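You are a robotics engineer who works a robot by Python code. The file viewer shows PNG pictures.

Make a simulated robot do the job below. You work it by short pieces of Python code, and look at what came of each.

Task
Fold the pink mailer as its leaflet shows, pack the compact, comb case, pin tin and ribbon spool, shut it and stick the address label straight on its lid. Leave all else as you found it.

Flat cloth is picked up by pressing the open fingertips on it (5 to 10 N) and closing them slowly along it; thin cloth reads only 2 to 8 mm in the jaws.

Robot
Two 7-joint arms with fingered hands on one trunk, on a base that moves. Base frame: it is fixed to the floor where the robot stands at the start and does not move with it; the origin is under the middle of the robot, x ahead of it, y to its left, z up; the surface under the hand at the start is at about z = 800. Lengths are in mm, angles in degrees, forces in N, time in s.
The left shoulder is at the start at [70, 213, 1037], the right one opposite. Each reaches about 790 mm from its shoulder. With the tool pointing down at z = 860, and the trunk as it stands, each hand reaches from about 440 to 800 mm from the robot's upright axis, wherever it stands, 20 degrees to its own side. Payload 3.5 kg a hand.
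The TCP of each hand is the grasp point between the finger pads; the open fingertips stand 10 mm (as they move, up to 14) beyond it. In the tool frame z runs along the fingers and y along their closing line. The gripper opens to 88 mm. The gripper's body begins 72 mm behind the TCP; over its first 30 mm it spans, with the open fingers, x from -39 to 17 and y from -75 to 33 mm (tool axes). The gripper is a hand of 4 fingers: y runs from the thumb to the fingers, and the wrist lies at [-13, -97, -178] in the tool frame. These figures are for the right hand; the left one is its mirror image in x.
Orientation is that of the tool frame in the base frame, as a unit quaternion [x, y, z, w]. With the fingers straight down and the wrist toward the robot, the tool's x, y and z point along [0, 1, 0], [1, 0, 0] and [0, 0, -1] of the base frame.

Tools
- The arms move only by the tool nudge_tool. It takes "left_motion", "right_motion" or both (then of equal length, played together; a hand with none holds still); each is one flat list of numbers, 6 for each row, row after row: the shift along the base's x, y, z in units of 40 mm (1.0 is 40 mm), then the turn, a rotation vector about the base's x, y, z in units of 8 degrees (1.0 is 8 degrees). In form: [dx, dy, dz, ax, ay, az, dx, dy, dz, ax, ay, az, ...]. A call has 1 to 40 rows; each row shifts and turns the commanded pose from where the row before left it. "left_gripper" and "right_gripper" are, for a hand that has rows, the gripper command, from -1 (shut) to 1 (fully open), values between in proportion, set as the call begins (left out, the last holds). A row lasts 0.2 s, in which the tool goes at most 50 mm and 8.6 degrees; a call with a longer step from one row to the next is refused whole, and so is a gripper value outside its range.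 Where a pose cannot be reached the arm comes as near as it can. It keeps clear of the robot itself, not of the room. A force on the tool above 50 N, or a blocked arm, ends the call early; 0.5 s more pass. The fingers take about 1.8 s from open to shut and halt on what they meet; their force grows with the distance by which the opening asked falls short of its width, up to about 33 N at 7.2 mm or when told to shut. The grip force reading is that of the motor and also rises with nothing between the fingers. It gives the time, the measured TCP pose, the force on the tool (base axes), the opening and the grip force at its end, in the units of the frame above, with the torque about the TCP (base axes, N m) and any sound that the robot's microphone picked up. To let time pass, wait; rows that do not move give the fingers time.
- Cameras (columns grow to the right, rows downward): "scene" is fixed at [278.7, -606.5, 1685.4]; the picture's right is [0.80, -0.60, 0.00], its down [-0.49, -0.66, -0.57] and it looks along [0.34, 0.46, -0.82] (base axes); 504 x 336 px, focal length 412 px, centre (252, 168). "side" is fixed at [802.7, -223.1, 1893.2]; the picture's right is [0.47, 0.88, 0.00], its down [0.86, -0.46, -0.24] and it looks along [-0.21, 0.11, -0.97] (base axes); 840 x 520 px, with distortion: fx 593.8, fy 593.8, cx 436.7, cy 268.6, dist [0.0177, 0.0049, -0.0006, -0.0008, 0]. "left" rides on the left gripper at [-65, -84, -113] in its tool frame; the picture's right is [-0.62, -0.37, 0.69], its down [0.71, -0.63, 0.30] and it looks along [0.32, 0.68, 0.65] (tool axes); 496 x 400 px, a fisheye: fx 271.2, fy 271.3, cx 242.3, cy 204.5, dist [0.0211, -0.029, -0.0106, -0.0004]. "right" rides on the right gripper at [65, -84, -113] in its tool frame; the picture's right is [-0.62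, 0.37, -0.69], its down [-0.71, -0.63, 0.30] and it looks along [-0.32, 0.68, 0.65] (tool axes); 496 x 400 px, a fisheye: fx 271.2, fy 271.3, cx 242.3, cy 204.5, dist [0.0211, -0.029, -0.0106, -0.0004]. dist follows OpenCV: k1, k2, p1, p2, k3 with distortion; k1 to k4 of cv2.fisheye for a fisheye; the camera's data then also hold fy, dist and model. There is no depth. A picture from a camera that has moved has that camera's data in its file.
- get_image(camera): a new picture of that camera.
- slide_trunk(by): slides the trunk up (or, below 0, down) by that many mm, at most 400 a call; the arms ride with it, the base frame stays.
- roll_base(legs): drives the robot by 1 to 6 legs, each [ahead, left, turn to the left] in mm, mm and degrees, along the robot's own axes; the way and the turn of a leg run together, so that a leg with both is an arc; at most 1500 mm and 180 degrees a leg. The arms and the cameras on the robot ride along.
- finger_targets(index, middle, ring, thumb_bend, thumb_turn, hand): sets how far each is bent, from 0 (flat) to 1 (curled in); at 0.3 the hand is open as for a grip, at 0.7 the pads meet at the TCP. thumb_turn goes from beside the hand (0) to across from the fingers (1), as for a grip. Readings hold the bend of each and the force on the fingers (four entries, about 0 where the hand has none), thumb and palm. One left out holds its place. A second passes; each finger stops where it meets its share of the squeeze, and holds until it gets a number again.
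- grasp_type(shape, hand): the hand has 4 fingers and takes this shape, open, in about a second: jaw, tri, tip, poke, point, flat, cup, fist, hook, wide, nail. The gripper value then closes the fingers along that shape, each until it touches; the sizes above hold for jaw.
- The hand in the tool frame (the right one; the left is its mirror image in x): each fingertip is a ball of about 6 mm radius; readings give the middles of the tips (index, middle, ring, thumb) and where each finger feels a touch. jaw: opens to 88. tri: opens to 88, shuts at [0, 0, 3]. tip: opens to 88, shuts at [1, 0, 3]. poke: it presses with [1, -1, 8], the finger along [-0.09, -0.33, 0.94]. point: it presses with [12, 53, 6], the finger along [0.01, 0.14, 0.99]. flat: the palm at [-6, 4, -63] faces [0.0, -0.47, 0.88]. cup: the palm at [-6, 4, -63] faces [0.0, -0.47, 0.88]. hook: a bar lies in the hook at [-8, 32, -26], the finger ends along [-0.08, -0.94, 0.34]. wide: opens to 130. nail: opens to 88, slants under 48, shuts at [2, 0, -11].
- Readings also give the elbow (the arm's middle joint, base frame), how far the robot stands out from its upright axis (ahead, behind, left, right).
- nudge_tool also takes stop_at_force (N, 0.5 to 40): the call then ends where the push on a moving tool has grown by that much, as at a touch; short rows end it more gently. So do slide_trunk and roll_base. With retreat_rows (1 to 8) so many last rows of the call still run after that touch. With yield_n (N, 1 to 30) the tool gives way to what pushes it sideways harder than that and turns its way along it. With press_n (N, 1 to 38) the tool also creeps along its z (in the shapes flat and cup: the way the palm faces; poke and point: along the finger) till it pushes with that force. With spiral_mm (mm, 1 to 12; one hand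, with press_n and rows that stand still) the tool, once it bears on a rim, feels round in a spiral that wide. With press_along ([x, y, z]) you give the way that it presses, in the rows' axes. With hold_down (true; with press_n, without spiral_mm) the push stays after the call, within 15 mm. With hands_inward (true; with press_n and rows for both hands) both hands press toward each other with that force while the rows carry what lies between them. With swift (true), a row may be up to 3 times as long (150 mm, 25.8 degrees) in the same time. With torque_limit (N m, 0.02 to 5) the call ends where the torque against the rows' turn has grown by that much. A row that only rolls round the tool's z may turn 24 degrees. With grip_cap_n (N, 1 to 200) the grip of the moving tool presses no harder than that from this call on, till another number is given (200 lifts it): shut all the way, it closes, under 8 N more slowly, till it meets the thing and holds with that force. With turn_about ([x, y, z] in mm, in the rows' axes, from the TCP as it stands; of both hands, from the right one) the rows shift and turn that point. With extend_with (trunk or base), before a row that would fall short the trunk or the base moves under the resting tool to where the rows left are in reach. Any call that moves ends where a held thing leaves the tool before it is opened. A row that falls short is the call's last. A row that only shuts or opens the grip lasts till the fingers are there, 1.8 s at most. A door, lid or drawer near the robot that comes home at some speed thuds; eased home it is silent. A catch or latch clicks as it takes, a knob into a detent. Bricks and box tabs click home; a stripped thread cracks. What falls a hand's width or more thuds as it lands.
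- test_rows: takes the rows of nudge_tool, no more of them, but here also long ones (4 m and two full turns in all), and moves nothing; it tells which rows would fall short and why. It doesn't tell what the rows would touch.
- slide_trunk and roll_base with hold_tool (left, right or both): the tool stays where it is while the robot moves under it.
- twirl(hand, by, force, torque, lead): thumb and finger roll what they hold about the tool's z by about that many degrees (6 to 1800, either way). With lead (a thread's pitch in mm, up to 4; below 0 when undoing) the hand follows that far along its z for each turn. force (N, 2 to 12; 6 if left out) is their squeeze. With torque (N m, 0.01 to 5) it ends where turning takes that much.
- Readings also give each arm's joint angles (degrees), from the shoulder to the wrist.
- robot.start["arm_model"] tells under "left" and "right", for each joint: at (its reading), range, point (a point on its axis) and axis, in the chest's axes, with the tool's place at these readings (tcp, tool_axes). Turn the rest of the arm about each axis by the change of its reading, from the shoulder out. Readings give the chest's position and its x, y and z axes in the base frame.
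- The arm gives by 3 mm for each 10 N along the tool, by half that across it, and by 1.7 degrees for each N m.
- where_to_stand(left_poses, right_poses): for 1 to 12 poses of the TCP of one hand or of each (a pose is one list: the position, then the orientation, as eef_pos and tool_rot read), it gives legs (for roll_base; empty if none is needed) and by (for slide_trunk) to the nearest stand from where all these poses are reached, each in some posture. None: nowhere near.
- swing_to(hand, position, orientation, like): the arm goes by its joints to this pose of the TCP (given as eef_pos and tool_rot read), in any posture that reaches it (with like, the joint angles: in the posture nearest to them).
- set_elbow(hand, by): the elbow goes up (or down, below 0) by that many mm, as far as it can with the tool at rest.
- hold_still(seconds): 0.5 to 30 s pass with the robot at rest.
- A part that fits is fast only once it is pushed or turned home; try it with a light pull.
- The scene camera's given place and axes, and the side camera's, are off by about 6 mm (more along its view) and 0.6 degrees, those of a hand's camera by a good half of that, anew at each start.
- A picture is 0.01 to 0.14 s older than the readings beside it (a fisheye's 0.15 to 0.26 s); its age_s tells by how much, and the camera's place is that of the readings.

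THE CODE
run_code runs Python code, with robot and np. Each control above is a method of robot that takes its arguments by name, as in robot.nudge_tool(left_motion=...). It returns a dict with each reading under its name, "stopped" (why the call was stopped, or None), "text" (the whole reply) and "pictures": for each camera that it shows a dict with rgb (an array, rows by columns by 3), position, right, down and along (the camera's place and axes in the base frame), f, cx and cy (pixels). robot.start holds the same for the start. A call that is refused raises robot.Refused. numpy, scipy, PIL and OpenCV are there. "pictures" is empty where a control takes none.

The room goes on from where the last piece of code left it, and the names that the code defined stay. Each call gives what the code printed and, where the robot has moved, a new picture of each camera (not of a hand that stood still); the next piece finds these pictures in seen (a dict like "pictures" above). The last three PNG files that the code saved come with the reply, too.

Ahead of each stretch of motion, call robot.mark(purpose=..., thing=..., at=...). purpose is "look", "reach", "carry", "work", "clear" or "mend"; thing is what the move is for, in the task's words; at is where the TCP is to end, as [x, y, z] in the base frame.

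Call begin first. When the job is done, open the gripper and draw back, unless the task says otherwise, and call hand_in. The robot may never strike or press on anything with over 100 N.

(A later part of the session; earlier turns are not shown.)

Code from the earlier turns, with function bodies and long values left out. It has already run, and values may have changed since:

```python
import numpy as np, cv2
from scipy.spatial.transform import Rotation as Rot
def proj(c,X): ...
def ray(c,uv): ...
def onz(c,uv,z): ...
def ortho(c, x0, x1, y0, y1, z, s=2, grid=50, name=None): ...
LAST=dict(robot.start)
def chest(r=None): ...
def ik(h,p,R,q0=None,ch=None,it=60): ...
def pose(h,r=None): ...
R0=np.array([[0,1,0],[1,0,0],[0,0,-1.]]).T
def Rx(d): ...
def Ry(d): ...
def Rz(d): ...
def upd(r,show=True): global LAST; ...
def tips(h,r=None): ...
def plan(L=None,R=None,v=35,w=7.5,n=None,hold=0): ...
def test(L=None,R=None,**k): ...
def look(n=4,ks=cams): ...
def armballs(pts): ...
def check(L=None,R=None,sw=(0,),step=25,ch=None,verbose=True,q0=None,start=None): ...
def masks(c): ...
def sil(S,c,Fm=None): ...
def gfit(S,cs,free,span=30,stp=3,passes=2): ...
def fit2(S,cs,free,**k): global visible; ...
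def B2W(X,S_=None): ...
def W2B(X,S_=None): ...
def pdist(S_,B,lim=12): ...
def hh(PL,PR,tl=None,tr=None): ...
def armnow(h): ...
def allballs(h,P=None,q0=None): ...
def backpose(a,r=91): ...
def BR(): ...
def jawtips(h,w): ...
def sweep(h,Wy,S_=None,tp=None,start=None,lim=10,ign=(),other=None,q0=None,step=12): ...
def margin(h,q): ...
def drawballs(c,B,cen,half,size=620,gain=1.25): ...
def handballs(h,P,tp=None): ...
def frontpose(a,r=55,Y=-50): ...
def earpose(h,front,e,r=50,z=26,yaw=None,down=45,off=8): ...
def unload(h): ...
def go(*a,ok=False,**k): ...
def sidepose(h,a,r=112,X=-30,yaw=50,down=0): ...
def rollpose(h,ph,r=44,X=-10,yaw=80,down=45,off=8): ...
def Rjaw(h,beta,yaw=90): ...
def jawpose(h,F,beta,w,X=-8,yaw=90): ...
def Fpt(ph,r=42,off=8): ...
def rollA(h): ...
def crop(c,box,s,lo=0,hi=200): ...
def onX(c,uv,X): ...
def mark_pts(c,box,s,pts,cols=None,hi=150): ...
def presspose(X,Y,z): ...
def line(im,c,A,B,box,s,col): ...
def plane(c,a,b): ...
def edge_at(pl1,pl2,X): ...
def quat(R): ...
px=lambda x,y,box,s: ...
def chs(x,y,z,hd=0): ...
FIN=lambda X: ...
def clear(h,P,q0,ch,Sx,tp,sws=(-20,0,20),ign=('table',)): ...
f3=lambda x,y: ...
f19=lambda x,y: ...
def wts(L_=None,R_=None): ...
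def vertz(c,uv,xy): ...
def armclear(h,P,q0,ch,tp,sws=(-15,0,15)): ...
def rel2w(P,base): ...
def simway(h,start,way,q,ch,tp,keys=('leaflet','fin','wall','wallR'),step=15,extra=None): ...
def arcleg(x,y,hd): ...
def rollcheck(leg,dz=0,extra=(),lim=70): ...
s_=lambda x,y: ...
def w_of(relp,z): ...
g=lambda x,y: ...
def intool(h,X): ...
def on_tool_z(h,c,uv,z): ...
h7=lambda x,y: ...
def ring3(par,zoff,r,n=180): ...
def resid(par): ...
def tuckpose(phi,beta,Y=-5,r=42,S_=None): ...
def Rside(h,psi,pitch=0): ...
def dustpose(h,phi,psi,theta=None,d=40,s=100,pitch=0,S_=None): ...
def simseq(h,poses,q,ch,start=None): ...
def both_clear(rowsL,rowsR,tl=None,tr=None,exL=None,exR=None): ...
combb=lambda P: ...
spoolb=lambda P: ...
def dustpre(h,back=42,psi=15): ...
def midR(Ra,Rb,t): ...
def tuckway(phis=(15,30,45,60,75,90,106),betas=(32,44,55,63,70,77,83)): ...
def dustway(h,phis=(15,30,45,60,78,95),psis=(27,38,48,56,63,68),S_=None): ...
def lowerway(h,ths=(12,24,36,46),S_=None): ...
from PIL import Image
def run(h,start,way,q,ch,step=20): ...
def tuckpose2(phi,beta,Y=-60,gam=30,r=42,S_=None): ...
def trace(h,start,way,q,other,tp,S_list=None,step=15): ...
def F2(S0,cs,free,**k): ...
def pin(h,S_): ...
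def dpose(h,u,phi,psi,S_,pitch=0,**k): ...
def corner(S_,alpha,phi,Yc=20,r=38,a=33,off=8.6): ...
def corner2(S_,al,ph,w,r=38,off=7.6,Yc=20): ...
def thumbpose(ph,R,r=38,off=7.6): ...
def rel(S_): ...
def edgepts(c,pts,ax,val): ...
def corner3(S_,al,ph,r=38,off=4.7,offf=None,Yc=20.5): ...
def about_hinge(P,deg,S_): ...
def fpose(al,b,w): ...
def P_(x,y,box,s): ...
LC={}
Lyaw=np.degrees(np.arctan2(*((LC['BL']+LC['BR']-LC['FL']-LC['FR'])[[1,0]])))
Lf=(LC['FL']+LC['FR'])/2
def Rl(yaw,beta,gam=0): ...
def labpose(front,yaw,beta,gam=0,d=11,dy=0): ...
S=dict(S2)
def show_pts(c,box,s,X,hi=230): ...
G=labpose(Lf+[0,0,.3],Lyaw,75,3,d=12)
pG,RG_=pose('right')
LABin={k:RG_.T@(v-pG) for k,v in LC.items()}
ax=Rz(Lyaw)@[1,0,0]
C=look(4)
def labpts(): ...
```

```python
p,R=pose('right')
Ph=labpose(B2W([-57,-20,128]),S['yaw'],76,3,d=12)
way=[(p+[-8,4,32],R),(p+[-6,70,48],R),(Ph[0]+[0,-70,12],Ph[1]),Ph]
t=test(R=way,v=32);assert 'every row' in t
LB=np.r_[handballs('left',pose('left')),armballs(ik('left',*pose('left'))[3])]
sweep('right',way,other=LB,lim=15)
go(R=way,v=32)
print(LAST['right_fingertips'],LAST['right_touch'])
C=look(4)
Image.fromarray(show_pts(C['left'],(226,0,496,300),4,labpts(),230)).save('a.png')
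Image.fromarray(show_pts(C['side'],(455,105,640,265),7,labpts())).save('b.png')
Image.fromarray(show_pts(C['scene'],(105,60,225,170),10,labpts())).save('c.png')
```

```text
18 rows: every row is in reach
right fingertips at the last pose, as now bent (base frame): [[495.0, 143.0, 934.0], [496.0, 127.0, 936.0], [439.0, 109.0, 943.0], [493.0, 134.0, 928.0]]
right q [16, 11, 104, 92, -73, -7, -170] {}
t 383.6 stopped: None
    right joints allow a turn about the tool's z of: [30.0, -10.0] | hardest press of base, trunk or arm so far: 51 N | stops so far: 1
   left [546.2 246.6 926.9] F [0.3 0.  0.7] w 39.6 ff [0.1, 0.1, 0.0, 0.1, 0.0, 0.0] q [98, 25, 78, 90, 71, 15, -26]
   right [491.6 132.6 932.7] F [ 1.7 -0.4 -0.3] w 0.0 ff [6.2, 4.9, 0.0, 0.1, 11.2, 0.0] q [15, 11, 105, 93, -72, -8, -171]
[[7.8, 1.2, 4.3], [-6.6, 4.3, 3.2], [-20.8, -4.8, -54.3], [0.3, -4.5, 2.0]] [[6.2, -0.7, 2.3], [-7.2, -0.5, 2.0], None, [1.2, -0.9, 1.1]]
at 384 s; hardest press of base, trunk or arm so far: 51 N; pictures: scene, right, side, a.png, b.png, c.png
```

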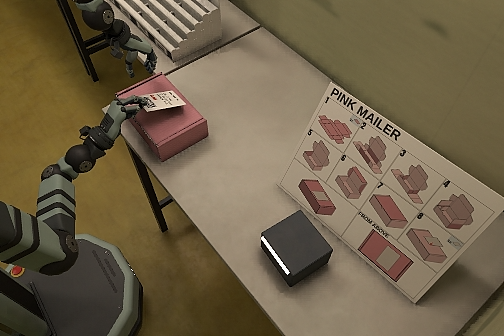

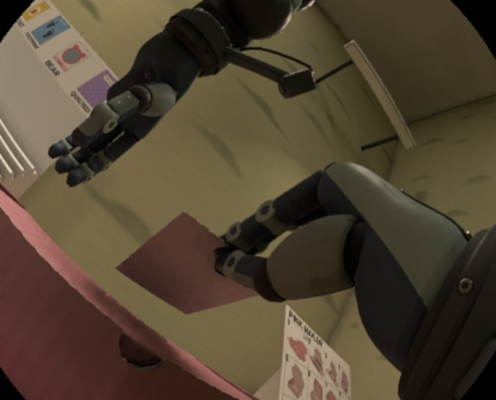

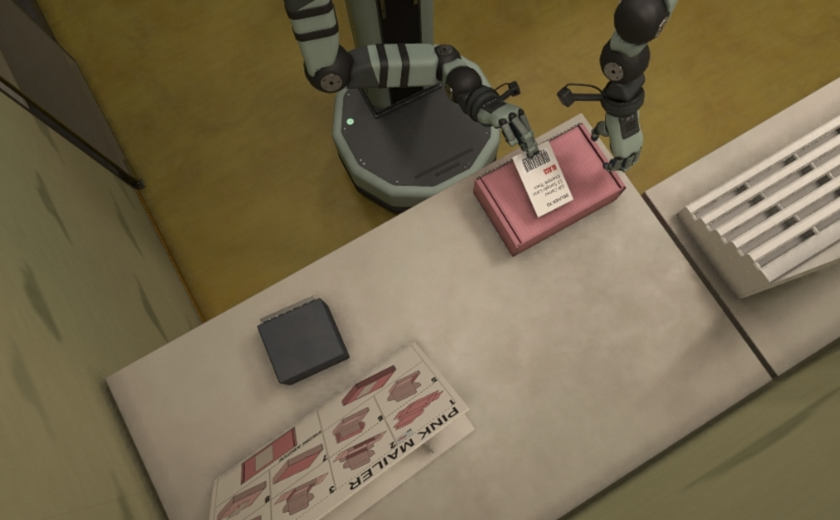

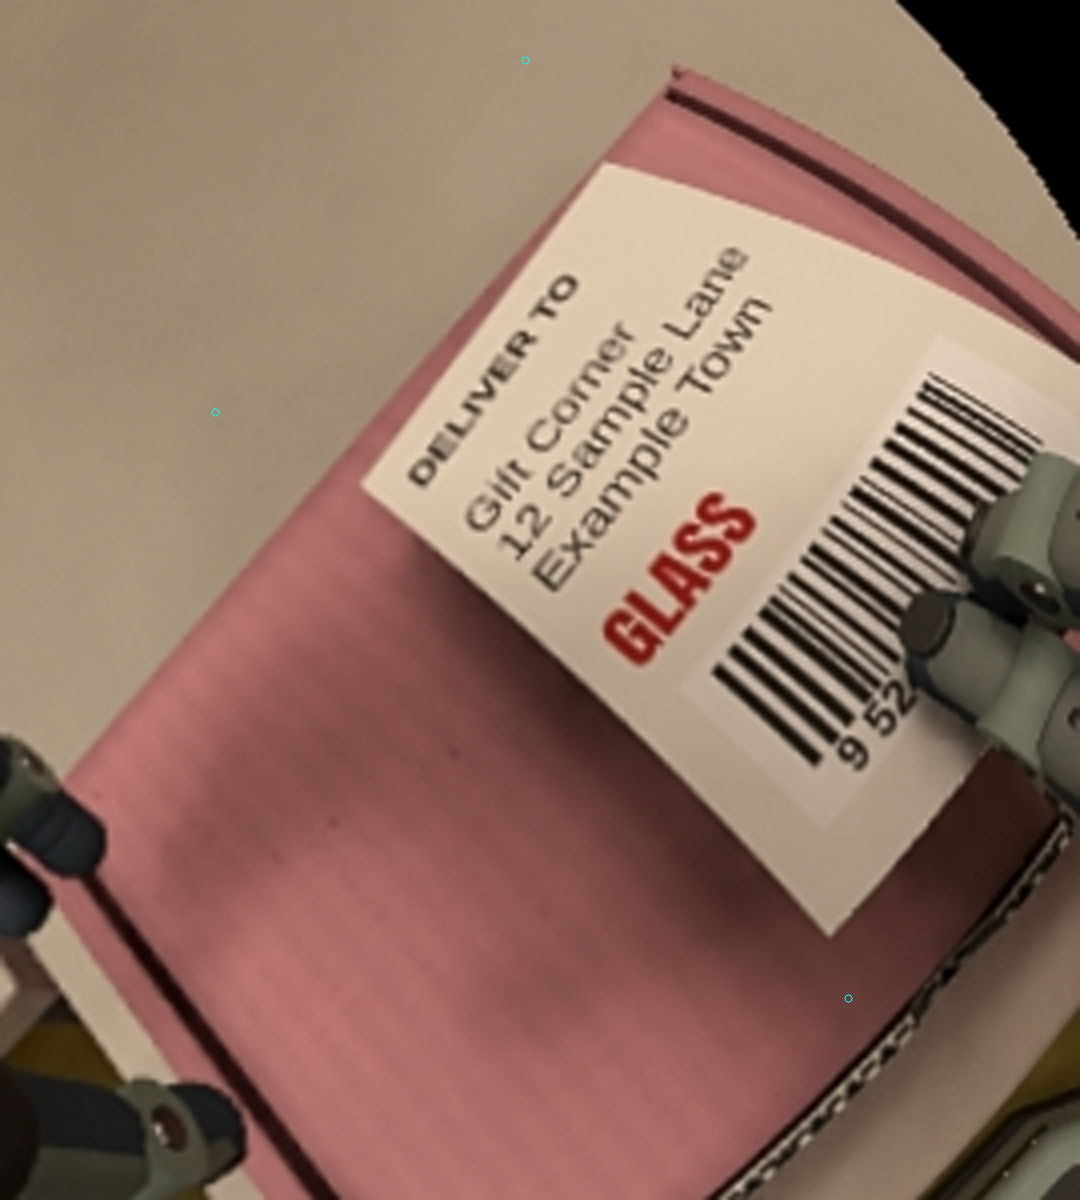

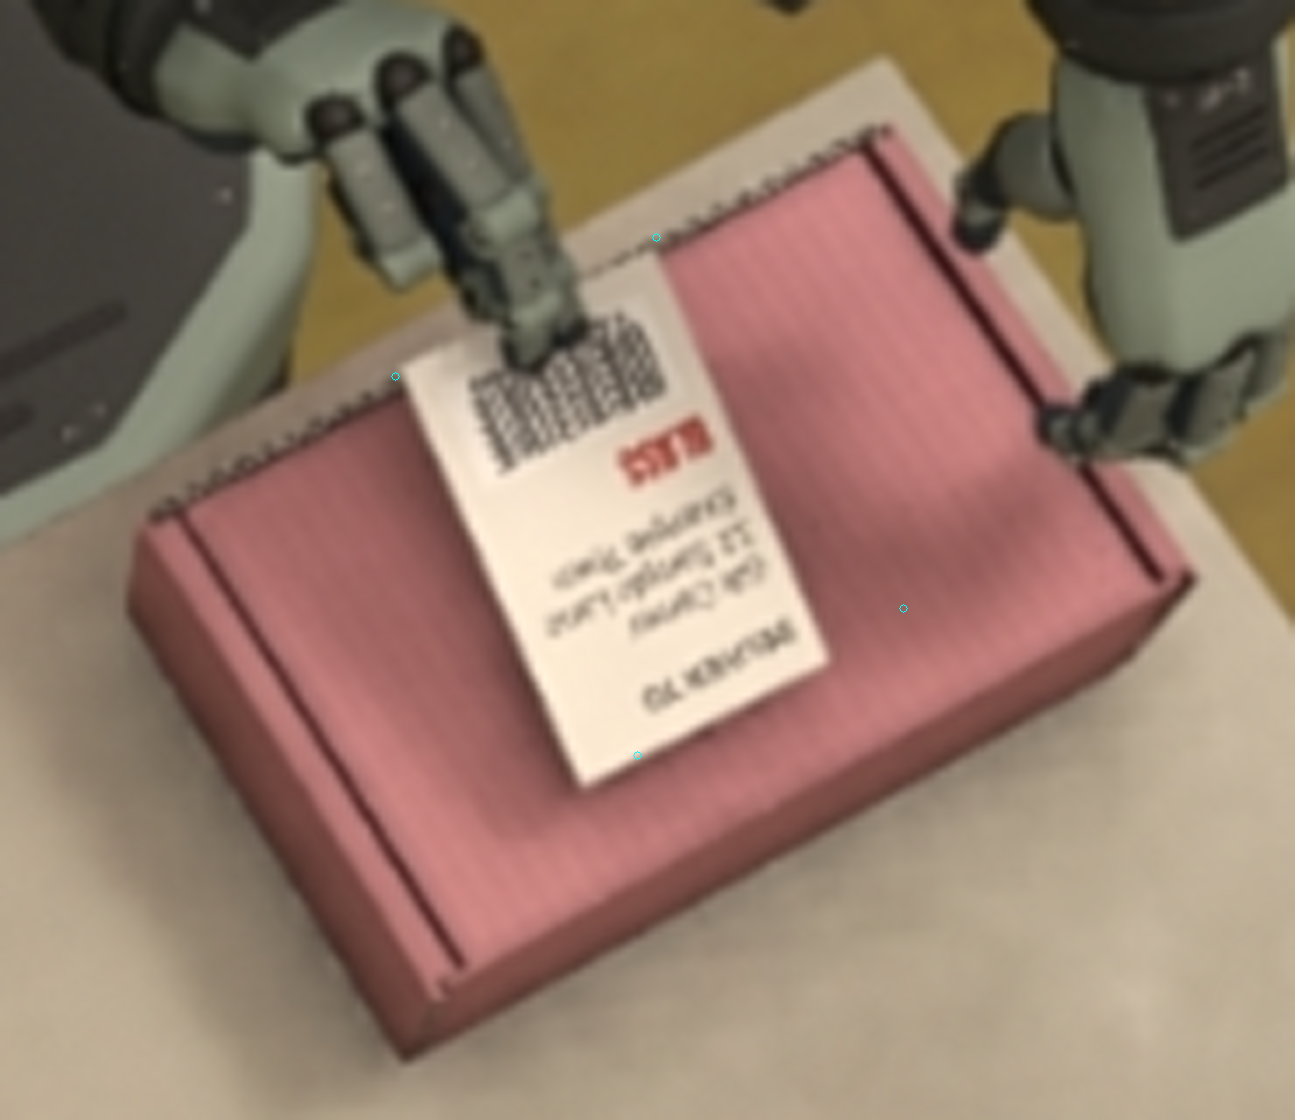

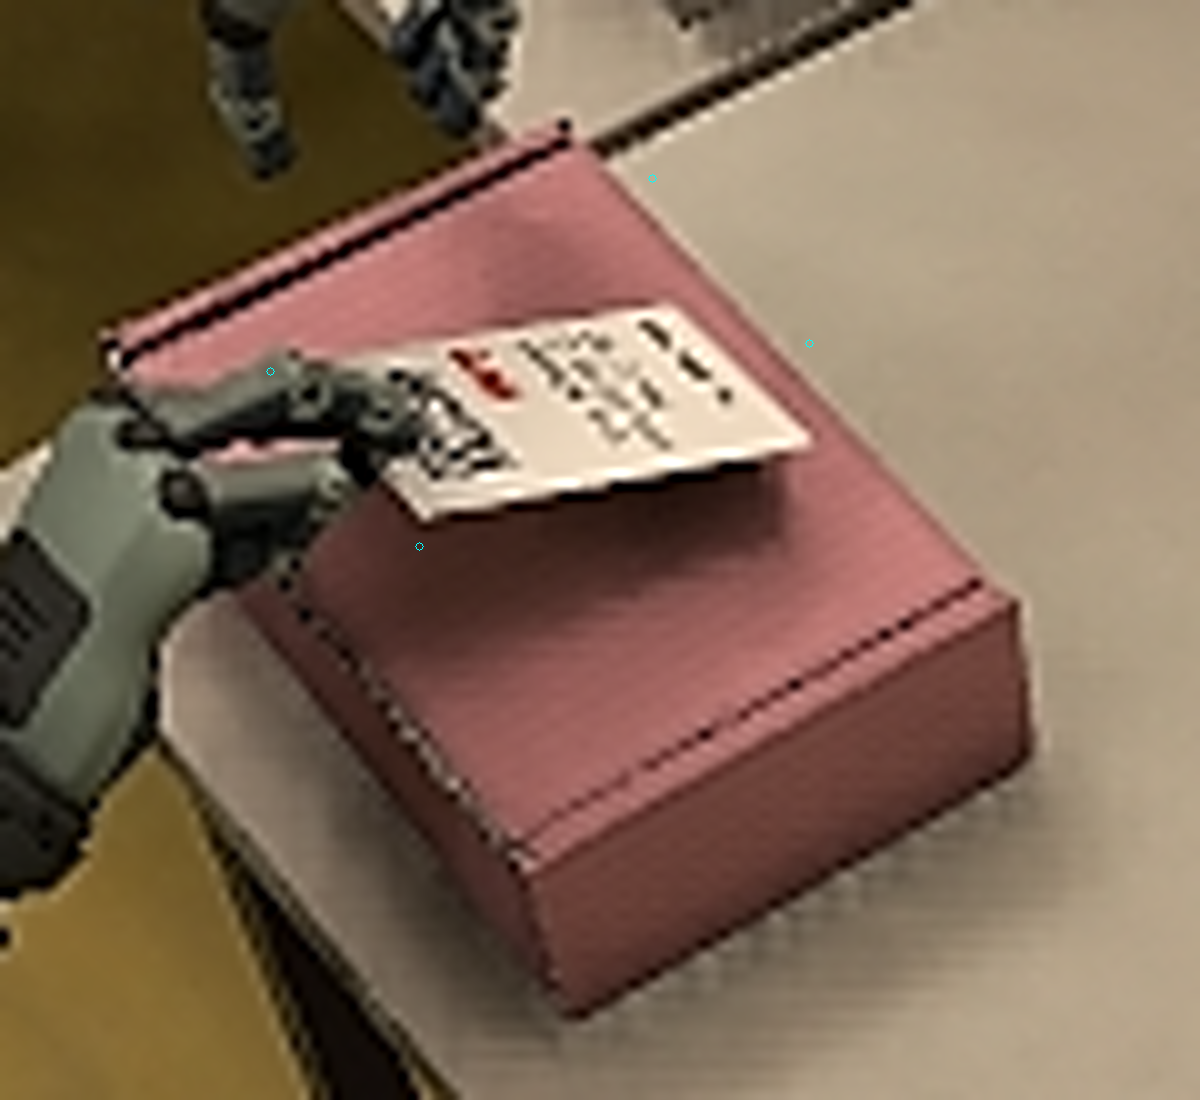

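```python
from scipy.optimize import least_squares
LM={'FL':(-57.1,38.4,0),'FR':(-57.1,-38.4,0),'BL':(57.1,38.4,0),'BR':(57.1,-38.4,0)}
def labfit(ob,x0=None):
    def f(x):
        R=Rot.from_euler('ZYX',x[3:],degrees=True).as_matrix()
        return np.concatenate([(proj(c,x[:3]+R@LM[k])-uv)*w for c,k,uv,w in ob])
    r=least_squares(f,x0 if x0 is not None else [540,130,915,0,15,0]);x=r.x;R=Rot.from_euler('ZYX',x[3:],degrees=True).as_matrix()
    print('label',x.round(1),'box frame',W2B(x[:3]).round(1),'res',np.abs(r.fun).max().round(2),{k:W2B(x[:3]+R@v).round(1).tolist() for k,v in LM.items()})
    return x[:3],R
bl,bd,bs=(226,0),(455,105),(105,60)
ob=[(C['left'],k,P_(*uv,bl,4),.5) for k,uv in (('BR',(605,161)),('BL',(359,484)),('FL',(831,939)))]
ob+=[(C['side'],k,P_(*uv,bd,7),1) for k,uv in (('FR',(399,366)),('BR',(583,790)),('BL',(831,660)))]
ob+=[(C['scene'],k,P_(*uv,bs,10),1) for k,uv in (('FR',(424,522)),('BR',(815,443)),('BL',(668,303)))]
ob2=ob+[(C['right'],k,np.array(uv),.4) for k,uv in (('FL',(184,211)),('BL',(116.5,268.5)),('BR',(187,313.5)))]
lp,lR=labfit(ob);lp,lR=labfit(ob2)
p,R=pose('right');print('in hand',(R.T@(lp-p)).round(1),Rot.from_matrix(Rz(-3).T@(lR.T@R)@(Ry(-90)@R0).T).as_euler('ZYX',degrees=True).round(1),'pinch on label',(lR.T@(p+R@[0,-1,3]-lp)).round(1))
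S2=F2(S,[C['side'],C['scene'],C['left']],['x','y','yaw'])
print(W2B(tips('right')).round(1),W2B(tips('left')).round(1))
```

```text
label [540.6 130.7 918.7  -1.6  21.3  -5.4] box frame [ -0.9 -23.9 114.7] res 1.35 {'FL': [-53.7, 16.7, 132.1], 'FR': [-54.4, -59.8, 138.8], 'BL': [52.6, 12.1, 90.6], 'BR': [51.9, -64.4, 97.3]}
label [540.8 130.7 916.5  -1.9  19.9  -6.8] box frame [ -0.7 -23.8 112.5] res 1.62 {'FL': [-54.1, 16.8, 127.7], 'FR': [-54.6, -59.5, 136.2], 'BL': [53.1, 11.8, 88.9], 'BR': [52.6, -64.5, 97.4]}
in hand [-5.3 -3.7 51.4] [ 8.  -6.4  4.9] pinch on label [-48.7   0.8  -2.2]
{'x': 542.2, 'y': 154.1, 'yaw': 0.7} n [533, 521, 307] med 0.5
[[ -45.9  -13.2  128.8]
 [ -45.4  -27.6  132.1]
 [-102.5  -44.9  137.2]
 [ -49.1  -20.9  123.8]] [[ 30.9  86.6 113.6]
 [ 31.4 100.7 113. ]
 [ 32.6 114.8 117.4]
 [-20.8  92.1 125.1]]
at 384 s; hardest press of base, trunk or arm so far: 51 N; pictures: none, as the robot has not moved
```

```python
S.update({k:S2[k] for k in ('y','yaw')});S['x']=541.7
c=C['right'];p,R=pose('right');o=R.T@(c['position']-p)
TH=[]
for nm,uv,rp in (('tip',(223,267),9),('ip',(234,268),13),('link',(248,272),14),('mcp',(273,279),23),('meta',(308,256),38)):
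    d=R.T@ray(c,np.array(uv,float));t=(0.5-o[0])/d[0];X=o+t*d;r_=t*rp/271;TH.append(np.r_[X,r_]);print(nm,X.round(1),round(r_,1))
TH=np.array(TH)
lp,lR=lp+[0,0,.8],Rot.from_euler('ZYX',[-1.8,20.4,-6.2],degrees=True).as_matrix()
hp,hR=lR.T@(p-lp),lR.T@R        # hand in the label's frame
LIDZ=67.3
def labgoal(pitch,gap,FX=58.3,Yc=-20):
    Rg=BR()@Ry(pitch);far=B2W([FX,Yc,LIDZ+gap]);c_=far-Rg@[57.1,0,0];return (c_+Rg@hp,Rg@hR)
for pit in (20.4,18,16,14):
    P=labgoal(pit,0);T=W2B(P[0]+TH[:,:3]@P[1].T)
    cl=[round(np.hypot(max(0,-76-t[0]),t[2]-69)-r_,1) for t,r_ in zip(T,TH[:,3])]
    q,*a=run('right',pose('right'),[P,(P[0]+[-35,0,5],P[1])],np.array(LAST['right_joint angles']),chest())
    print(pit,W2B(P[0]).round(1),'beta',round(np.degrees(np.arccos(-P[1][2,2])),1),cl,q.round(),a[:3],robot.test_rows(**plan(R=[P,(P[0]+[-35,0,5],P[1])],v=15))['text'][:60])
tl=np.array(LAST['left_fingertips']);RT=BR()@Ry(-4)@R0
def thpose(X,Y,z,R=RT): return (B2W([X,Y,z+5.2])-R@tl[3],R)
wl_=[thpose(47,30,112),thpose(47,-20,90)]
P=labgoal(17,3);RB=np.r_[handballs('right',P),armballs(ik('right',*P)[3])]
sweep('left',wl_+[thpose(47,-20,70)],other=RB,lim=15);test(L=wl_+[thpose(47,-20,70)],v=25)
```

```text
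tip [ 0.5 -7.4  2.5] 5.0
ip [  0.5 -10.   -8.1] 6.8
link [  0.5 -14.9 -20.9] 6.7
mcp [  0.5 -21.9 -39.2] 9.7
meta [  0.5 -13.  -54.2] 15.6
20.4 [-44.4 -19.3 102.6] beta 76.5 [np.float64(20.9), np.float64(19.1), np.float64(17.4), np.float64(14.8), np.float64(25.9)] [  10.    9.  105.   90.  -76.  -13. -164.] [0, 7, 7] every row is in reach
right fingertips at the last pose, as 
18 [-45.8 -19.3  98.3] beta 78.9 [np.float64(16.6), np.float64(14.3), np.float64(12.1), np.float64(10.2), np.float64(21.6)] [  10.    8.  105.   86.  -76.  -17. -161.] [0, 8, 5] every row is in reach
right fingertips at the last pose, as 
16 [-46.8 -19.3  94.6] beta 80.8 [np.float64(13.0), np.float64(10.3), np.float64(7.6), np.float64(6.9), np.float64(18.5)] [  10.    7.  106.   83.  -77.  -20. -158.] [0, 7, 5] every row is in reach
right fingertips at the last pose, as 
14 [-47.7 -19.3  90.9] beta 82.8 [np.float64(9.4), np.float64(6.3), np.float64(3.1), np.float64(4.6), np.float64(15.8)] [   9.    6.  106.   79.  -78.  -23. -156.] [0, 6, 5] every row is in reach
right fingertips at the last pose, as 
left q [90, 3, 73, 67, 56, 30, -28] {'lid': (0, 56, [25, -20, -8], '@1.00')}
8 rows: every row is in reach
left fingertips at the last pose, as now bent (base frame): [[643.0, 129.0, 882.0], [642.0, 143.0, 882.0], [643.0, 157.0, 886.0], [590.0, 134.0, 879.0]]
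at 384 s; hardest press of base, trunk or arm so far: 51 N; pictures: scene, side
```

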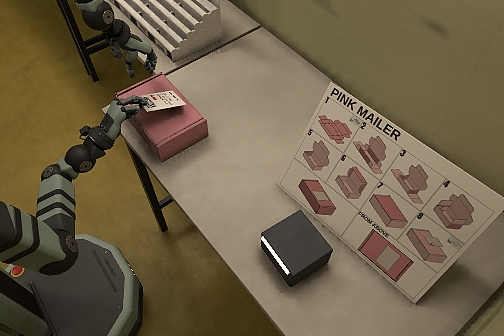

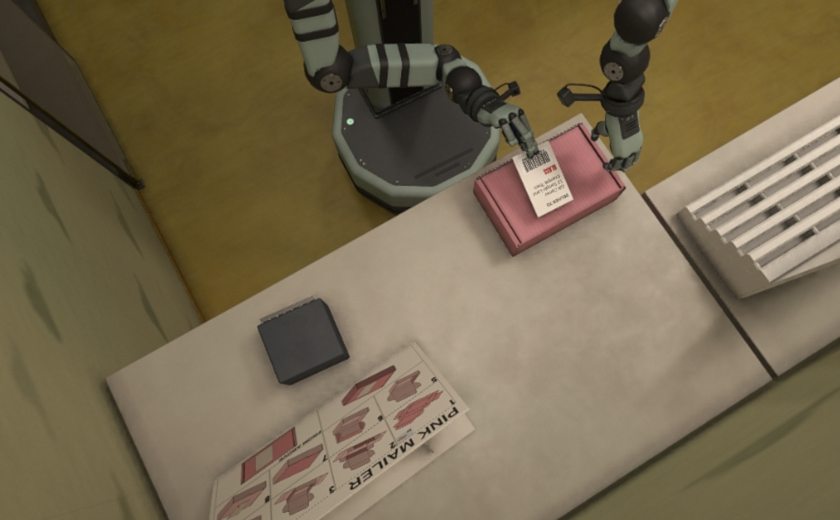

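```python
P=labgoal(16.5,4)
robot.mark(purpose='carry',thing='address label',at=labgoal(15,0)[0].round().tolist())
go(L=wl_,R=[P],v=25)
print(LAST['right_fingertips'],LAST['right_touch'])
C=look(4)
def labpts(): 
    p,R=pose('right');Rl_=R@hR.T;c_=p-Rl_@hp;return [c_+Rl_@v for v in LM.values()]
Image.fromarray(show_pts(C['left'],(196,150,496,400),4,labpts(),230)).save('a.png')
Image.fromarray(show_pts(C['side'],(455,105,640,265),7,labpts())).save('b.png')
Image.fromarray(np.hstack([show_pts(C['scene'],(115,70,215,160),10,labpts()),show_pts(C['right'],(90,170,315,395),4,labpts(),150)])).save('c.png')
print([W2B(x).round(1) for x in labpts()])
```

```text
t 385.6 stopped: None
    left joints allow a turn about the tool's z of: [100.0, -40.0] | right joints allow a turn about the tool's z of: [20.0, -30.0] | hardest press of base, trunk or arm so far: 51 N | stops so far: 1
   left [616.2 134.6 904. ] F [ 0.7  0.  -0.8] w 39.6 ff [0.0, 0.0, 0.1, 0.1, 0.1, 0.1] q [92, 4, 75, 69, 60, 30, -28]
   right [495.7 133.6 904.7] F [0.3 0.2 0.5] w 0.0 ff [6.1, 4.5, 0.0, 0.0, 10.5, 0.0] q [12, 5, 110, 79, -74, -19, -157]
[[6.8, 2.4, 3.0], [-5.5, 3.3, 2.0], [-20.8, -4.8, -54.3], [0.3, -4.5, 2.0]] [[5.5, -2.9, 3.0], [-7.0, 0.4, 1.9], None, [1.2, -1.1, 1.9]]
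[array([-50.7,  17.8, 104.8]), array([-51., -59., 105.]), array([58.9, 17.2, 72.5]), array([ 58.5, -59.6,  72.7])]
at 386 s; hardest press of base, trunk or arm so far: 51 N; pictures: scene, right, left, side, a.png, b.png, c.png
```

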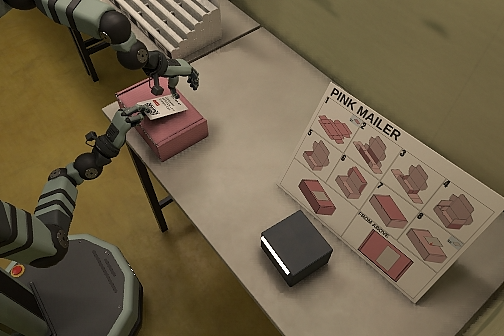

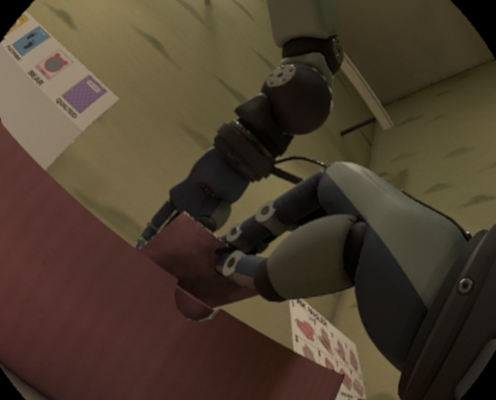

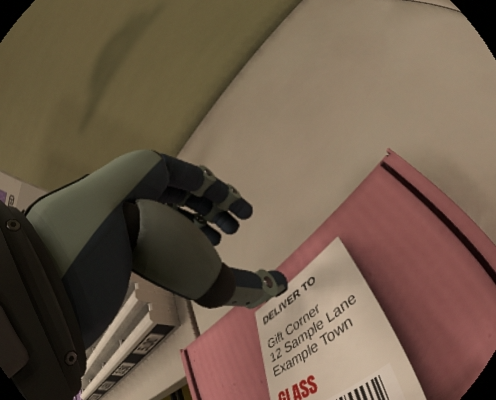

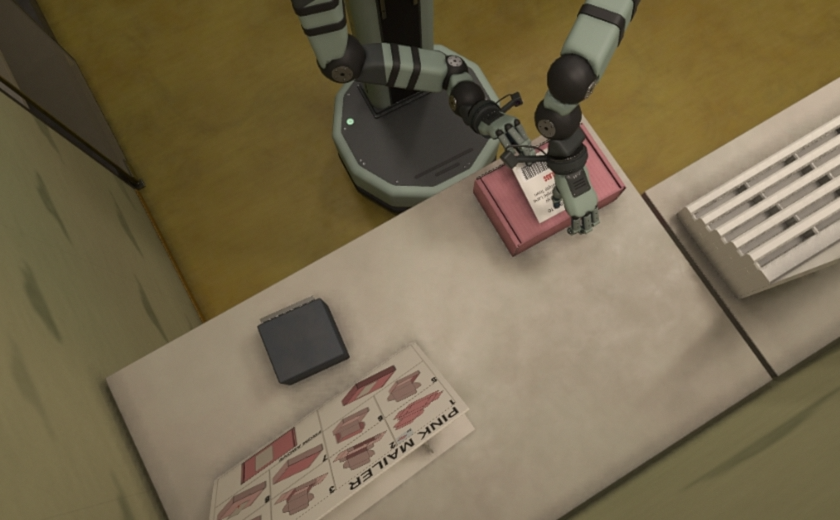

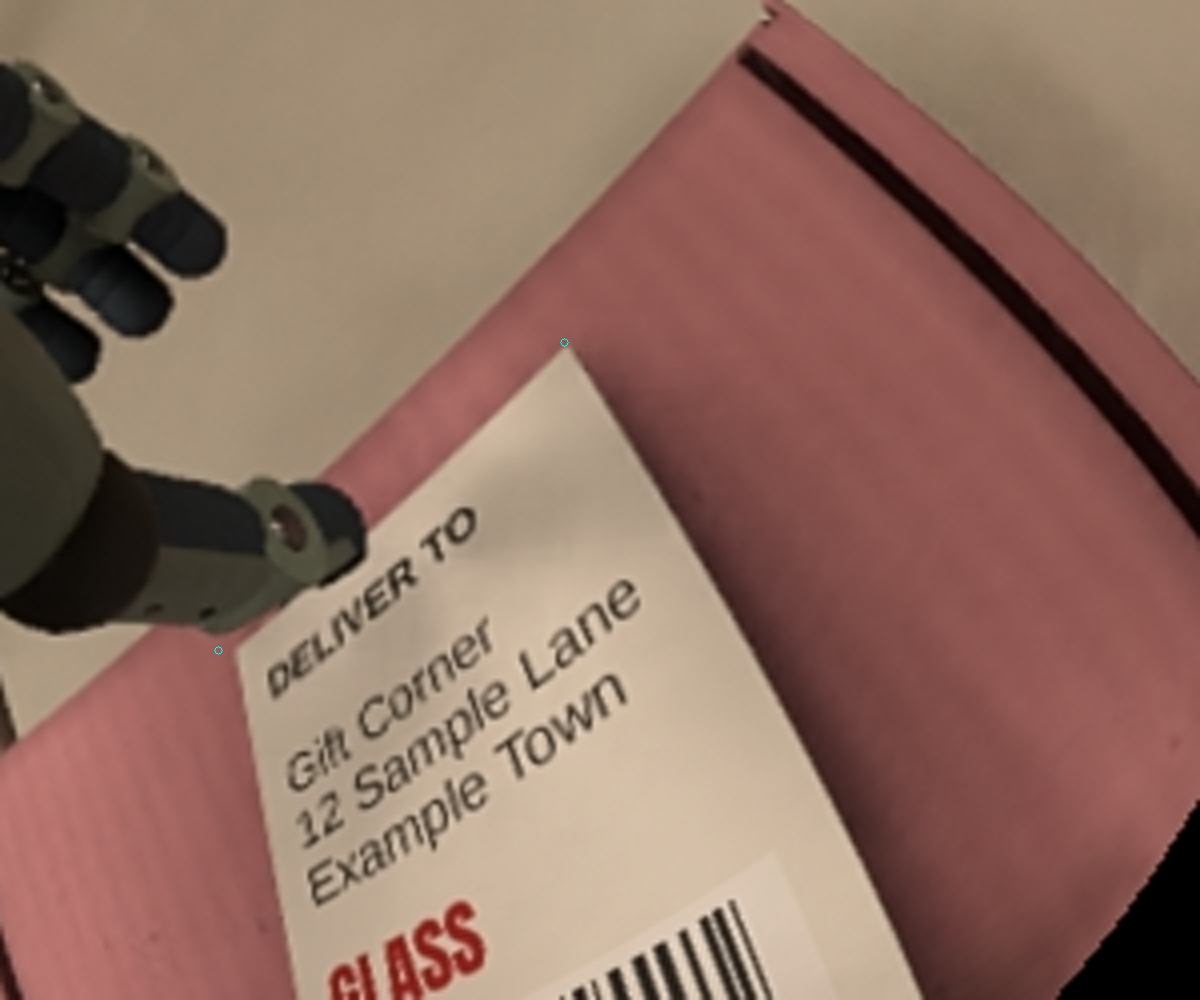

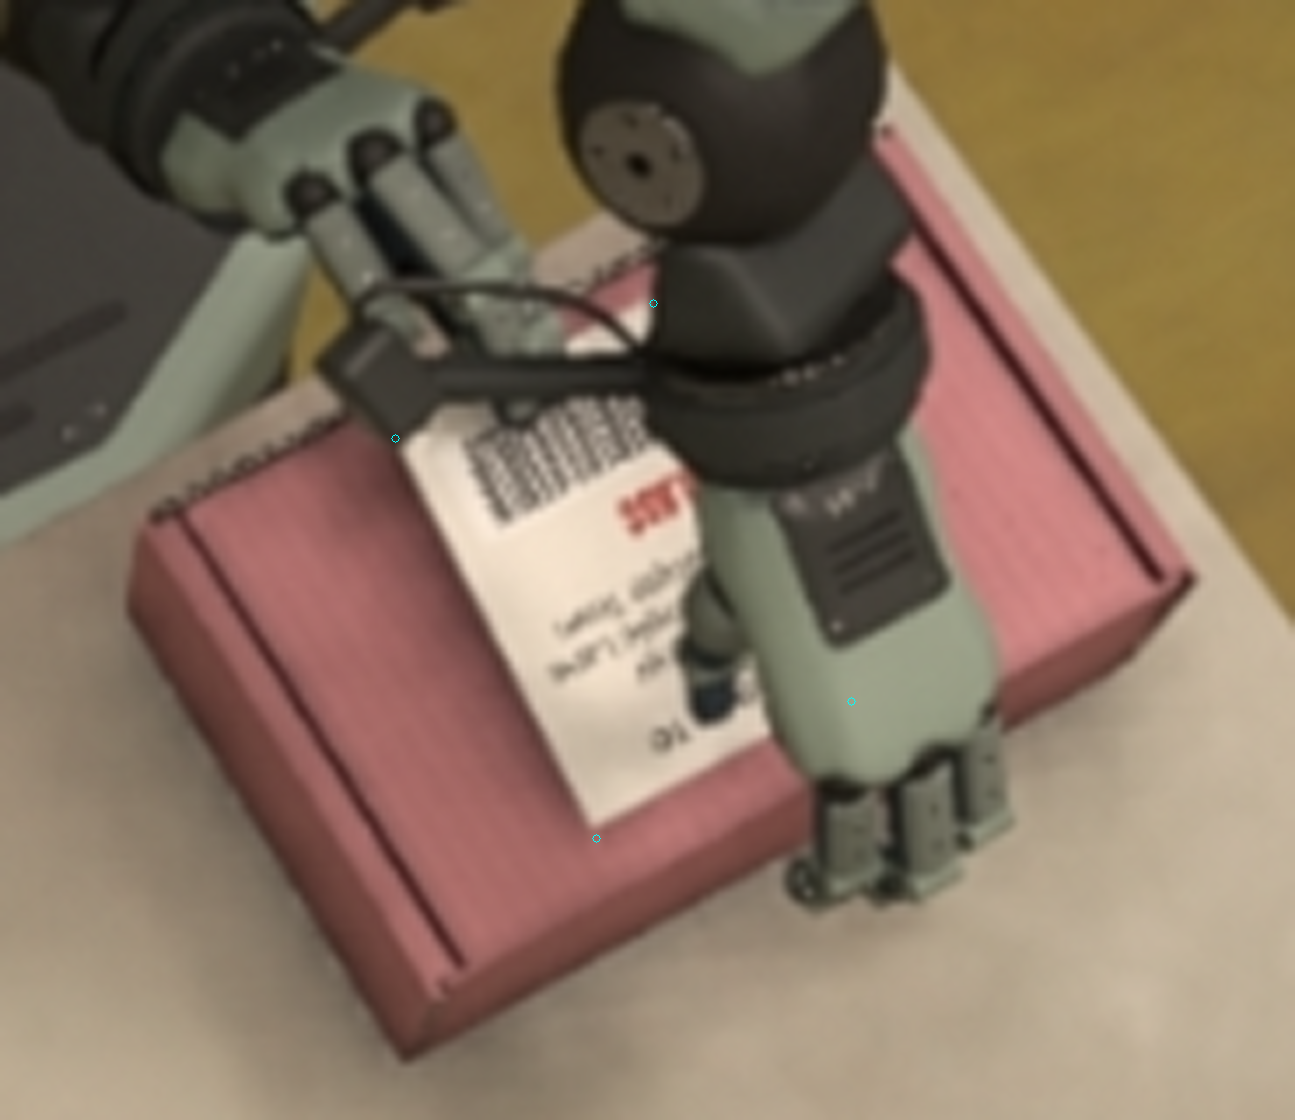

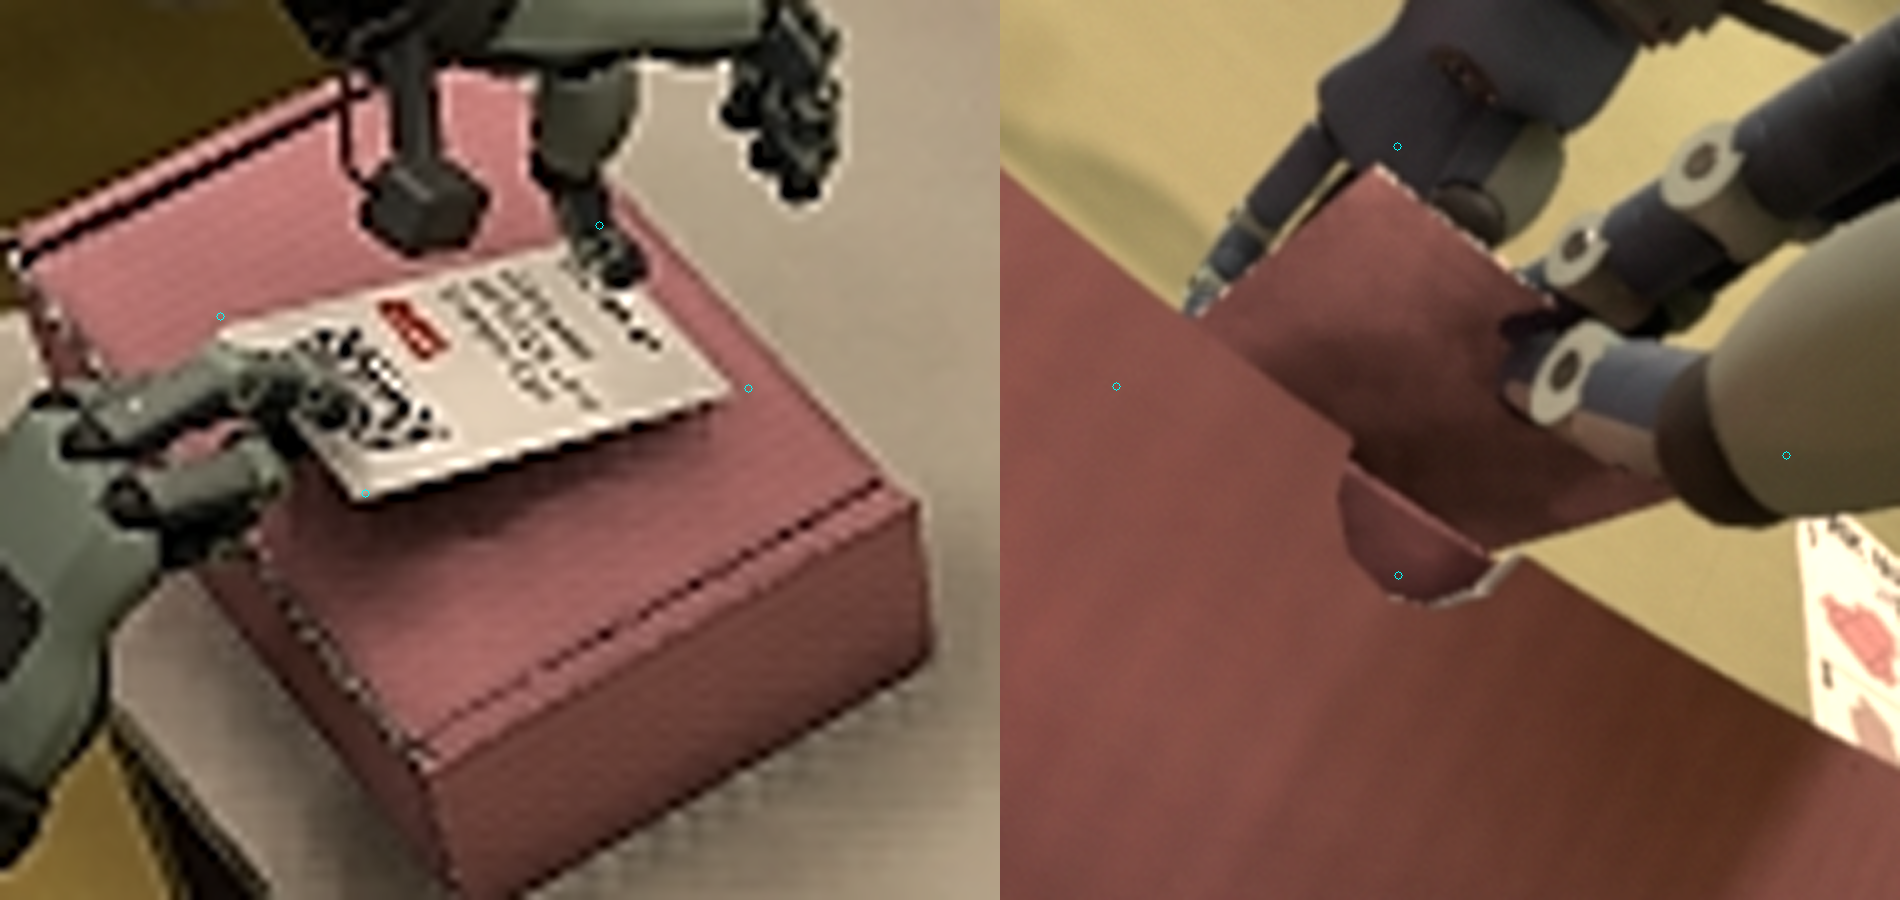

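```python
bl,bd,bs,br=(196,150),(455,105),(115,70),(90,170)
ob=[(C['left'],k,P_(*uv,bl,4),.5) for k,uv in (('BR',(567,345)),('BL',(236,651)))]
ob+=[(C['side'],k,P_(*uv,bd,7),1) for k,uv in (('BR',(594,828)),)]
ob+=[(C['scene'],k,P_(*uv,bs,10),1) for k,uv in (('FR',(358,500)),('BR',(735,395)),('FL',(215,331)))]
ob+=[(C['right'],'FL',P_(378,165,br,4),.3)]
lp2,lR2=labfit(ob)
c=C['left']
bk=np.array([W2B(onz(c,P_(*uv,bl,4),871.5)) for uv in ((736,58),(560,240),(322,470),(150,630),(2,750))]);print(bk.round(1),np.degrees(np.arctan(-np.polyfit(bk[:,1],bk[:,0],1)[0])))
for z in (872,875):
    e=np.array([W2B(onz(c,P_(*uv,bl,4),z)) for uv in ((567,345),(236,651))]);print(z,e.round(1),np.linalg.norm(e[0]-e[1]).round(1),np.degrees(np.arctan(-np.polyfit(e[:,1],e[:,0],1)[0])))
print(W2B(onz(c,P_(742,52,bl,4),871.5)))
Image.fromarray(ortho(c,470,640,20,290,872,s=5,grid=0)).save('a.png')
```

```text
label [543.9 133.5 890.9  -0.7  14.9  -3. ] box frame [  1.9 -20.6  86.9] res 0.77 {'FL': [-52.9, 19.0, 99.7], 'FR': [-53.6, -57.7, 103.6], 'BL': [57.4, 16.4, 70.2], 'BR': [56.7, -60.3, 74.1]}
[[  73.9 -105.9   67.5]
 [  74.8  -67.7   67.5]
 [  75.3  -13.3   67.5]
 [  74.5   34.3   67.5]
 [  75.4   85.8   67.5]] -0.31502600554795723
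872 [[ 60.5 -58.7  68. ]
 [ 59.1  17.2  68. ]] 75.9 1.0354548352598019
875 [[ 58.8 -59.3  71. ]
 [ 57.4  14.9  71. ]] 74.2 1.0354548352598514
[  73.8 -107.2   67.5]
at 386 s; hardest press of base, trunk or arm so far: 51 N; pictures: a.png
```

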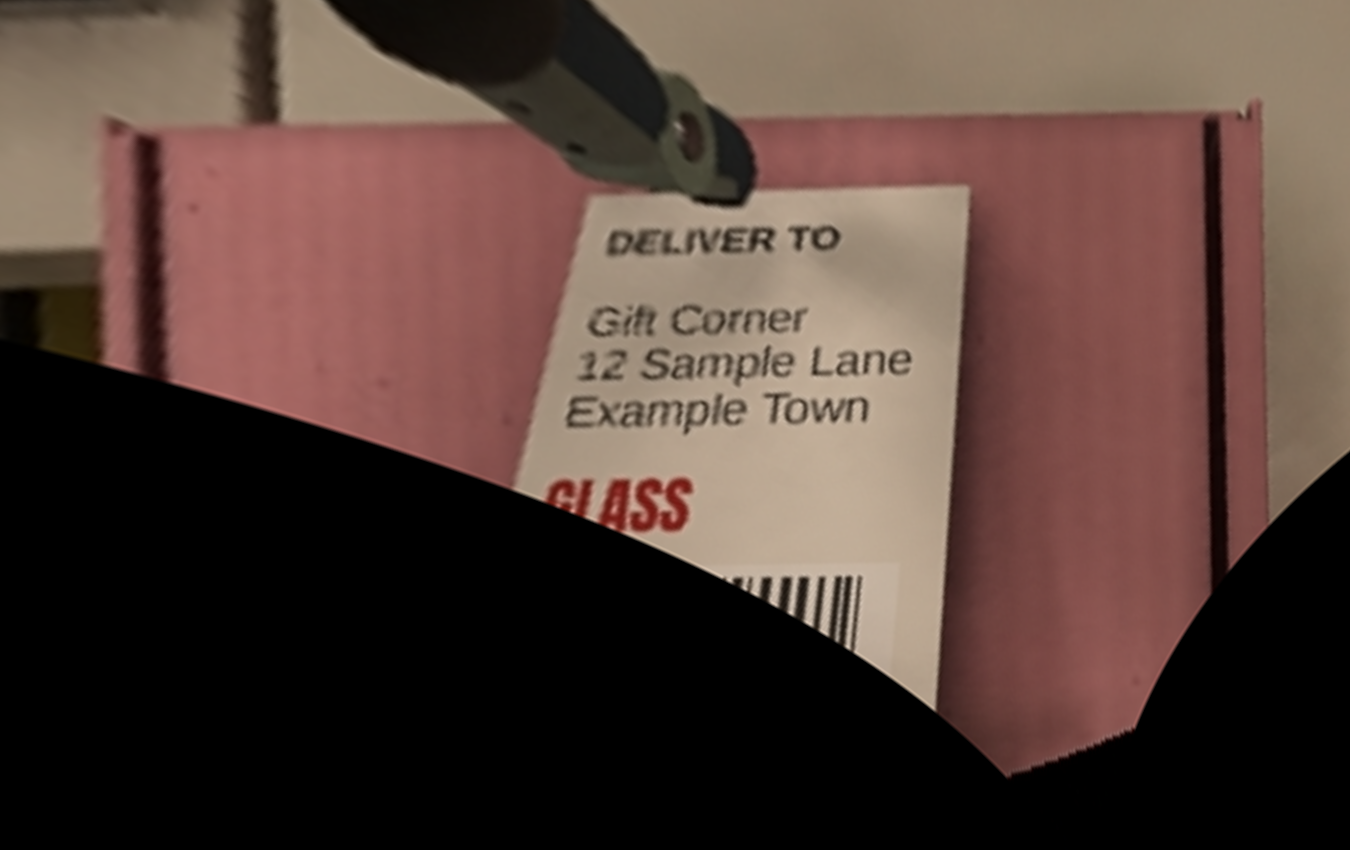

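```python
p,R=pose('right')
Pd=(p+[1.2,.6,-6],Rx(2)@R)
tl=np.array(LAST['left_fingertips']);Pt=thpose(48,-20.5,73.5)
robot.mark(purpose='work',thing='address label',at=Pt[0].round().tolist())
go(L=[Pt],R=[Pd],n=3)
upd(robot.nudge_tool(left_motion=[0.]*18,press_n=4,press_along=[0,0,-1],hold_down=True))
print(LAST['right_fingertips'],LAST['right_touch'],LAST['left_touch'],W2B(tips('left')[3]).round(1),LAST['text'][-300:])
C=look(4);c=C['left']
Image.fromarray(ortho(c,470,640,20,290,872,s=5,grid=0)).save('a.png')
Image.fromarray(np.hstack([crop(C['scene'],(115,70,215,160),10,0,230),crop(C['right'],(90,170,315,395),4,0,150)])).save('c.png')
```

```text
t 387.2 stopped: None
    left joints allow a turn about the tool's z of: [100.0, -40.0] | right joints allow a turn about the tool's z of: [20.0, -30.0] | hardest press of base, trunk or arm so far: 51 N | stops so far: 1
   left [617.8 134.9 888.5] F [-0.1  0.3 -0.1] w 39.6 ff [0.0, 0.1, 0.0, 0.1, 0.3, 0.1] q [90, 4, 74, 69, 57, 31, -28]
   right [496.6 135.7 898.2] F [ 0.   0.2 -0.9] w 0.0 ff [7.1, 4.5, 0.1, 0.1, 11.6, 0.0] q [12, 3, 111, 76, -74, -20, -153]
t 388.0 stopped: None
    left joints allow a turn about the tool's z of: [100.0, -40.0] | hardest press of base, trunk or arm so far: 51 N | stops so far: 1
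   left [616.3 133.9 887.5] F [-0.1  0.1  2.4] w 38.8 ff [0.0, 0.0, 0.0, 0.0, 3.3, 0.0] q [90, 4, 74, 68, 56, 31, -28]
   right [496.4 135.7 898.2] F [ 0.9  0.1 -0.2] w 0.0 ff [7.2, 3.8, 0.1, 0.0, 11.4, 0.0] q [12, 3, 111, 76, -74, -20, -153]
[[7.3, 1.2, 3.6], [-6.3, 3.1, 3.3], [-20.8, -4.8, -54.3], [0.4, -5.5, 2.5]] [[7.0, -2.3, 3.2], [-7.2, -0.7, 3.3], None, [0.0, -1.7, 2.7]] [None, None, None, [-2.5, -29.7, 9.8]] [ 47.7 -21.2  78.1]  travel left (down, up): [-750.0, 90.0]
robot x, y, heading: [0.1, 139.8, -0.1]
stands out: [669.0, 265.0, 277.0, 277.0]
chest position: [3.8, 139.4, 1187.1]
chest axes: [[1.0, -0.0005, -0.0025], [0.0005, 1.0, 0.0], [0.0025, 0.0, 1.0]]
hardest press of base, trunk or arm so far: 51 N
stops so far: 1
at 388 s; hardest press of base, trunk or arm so far: 51 N; pictures: scene, right, left, side, a.png, c.png
```

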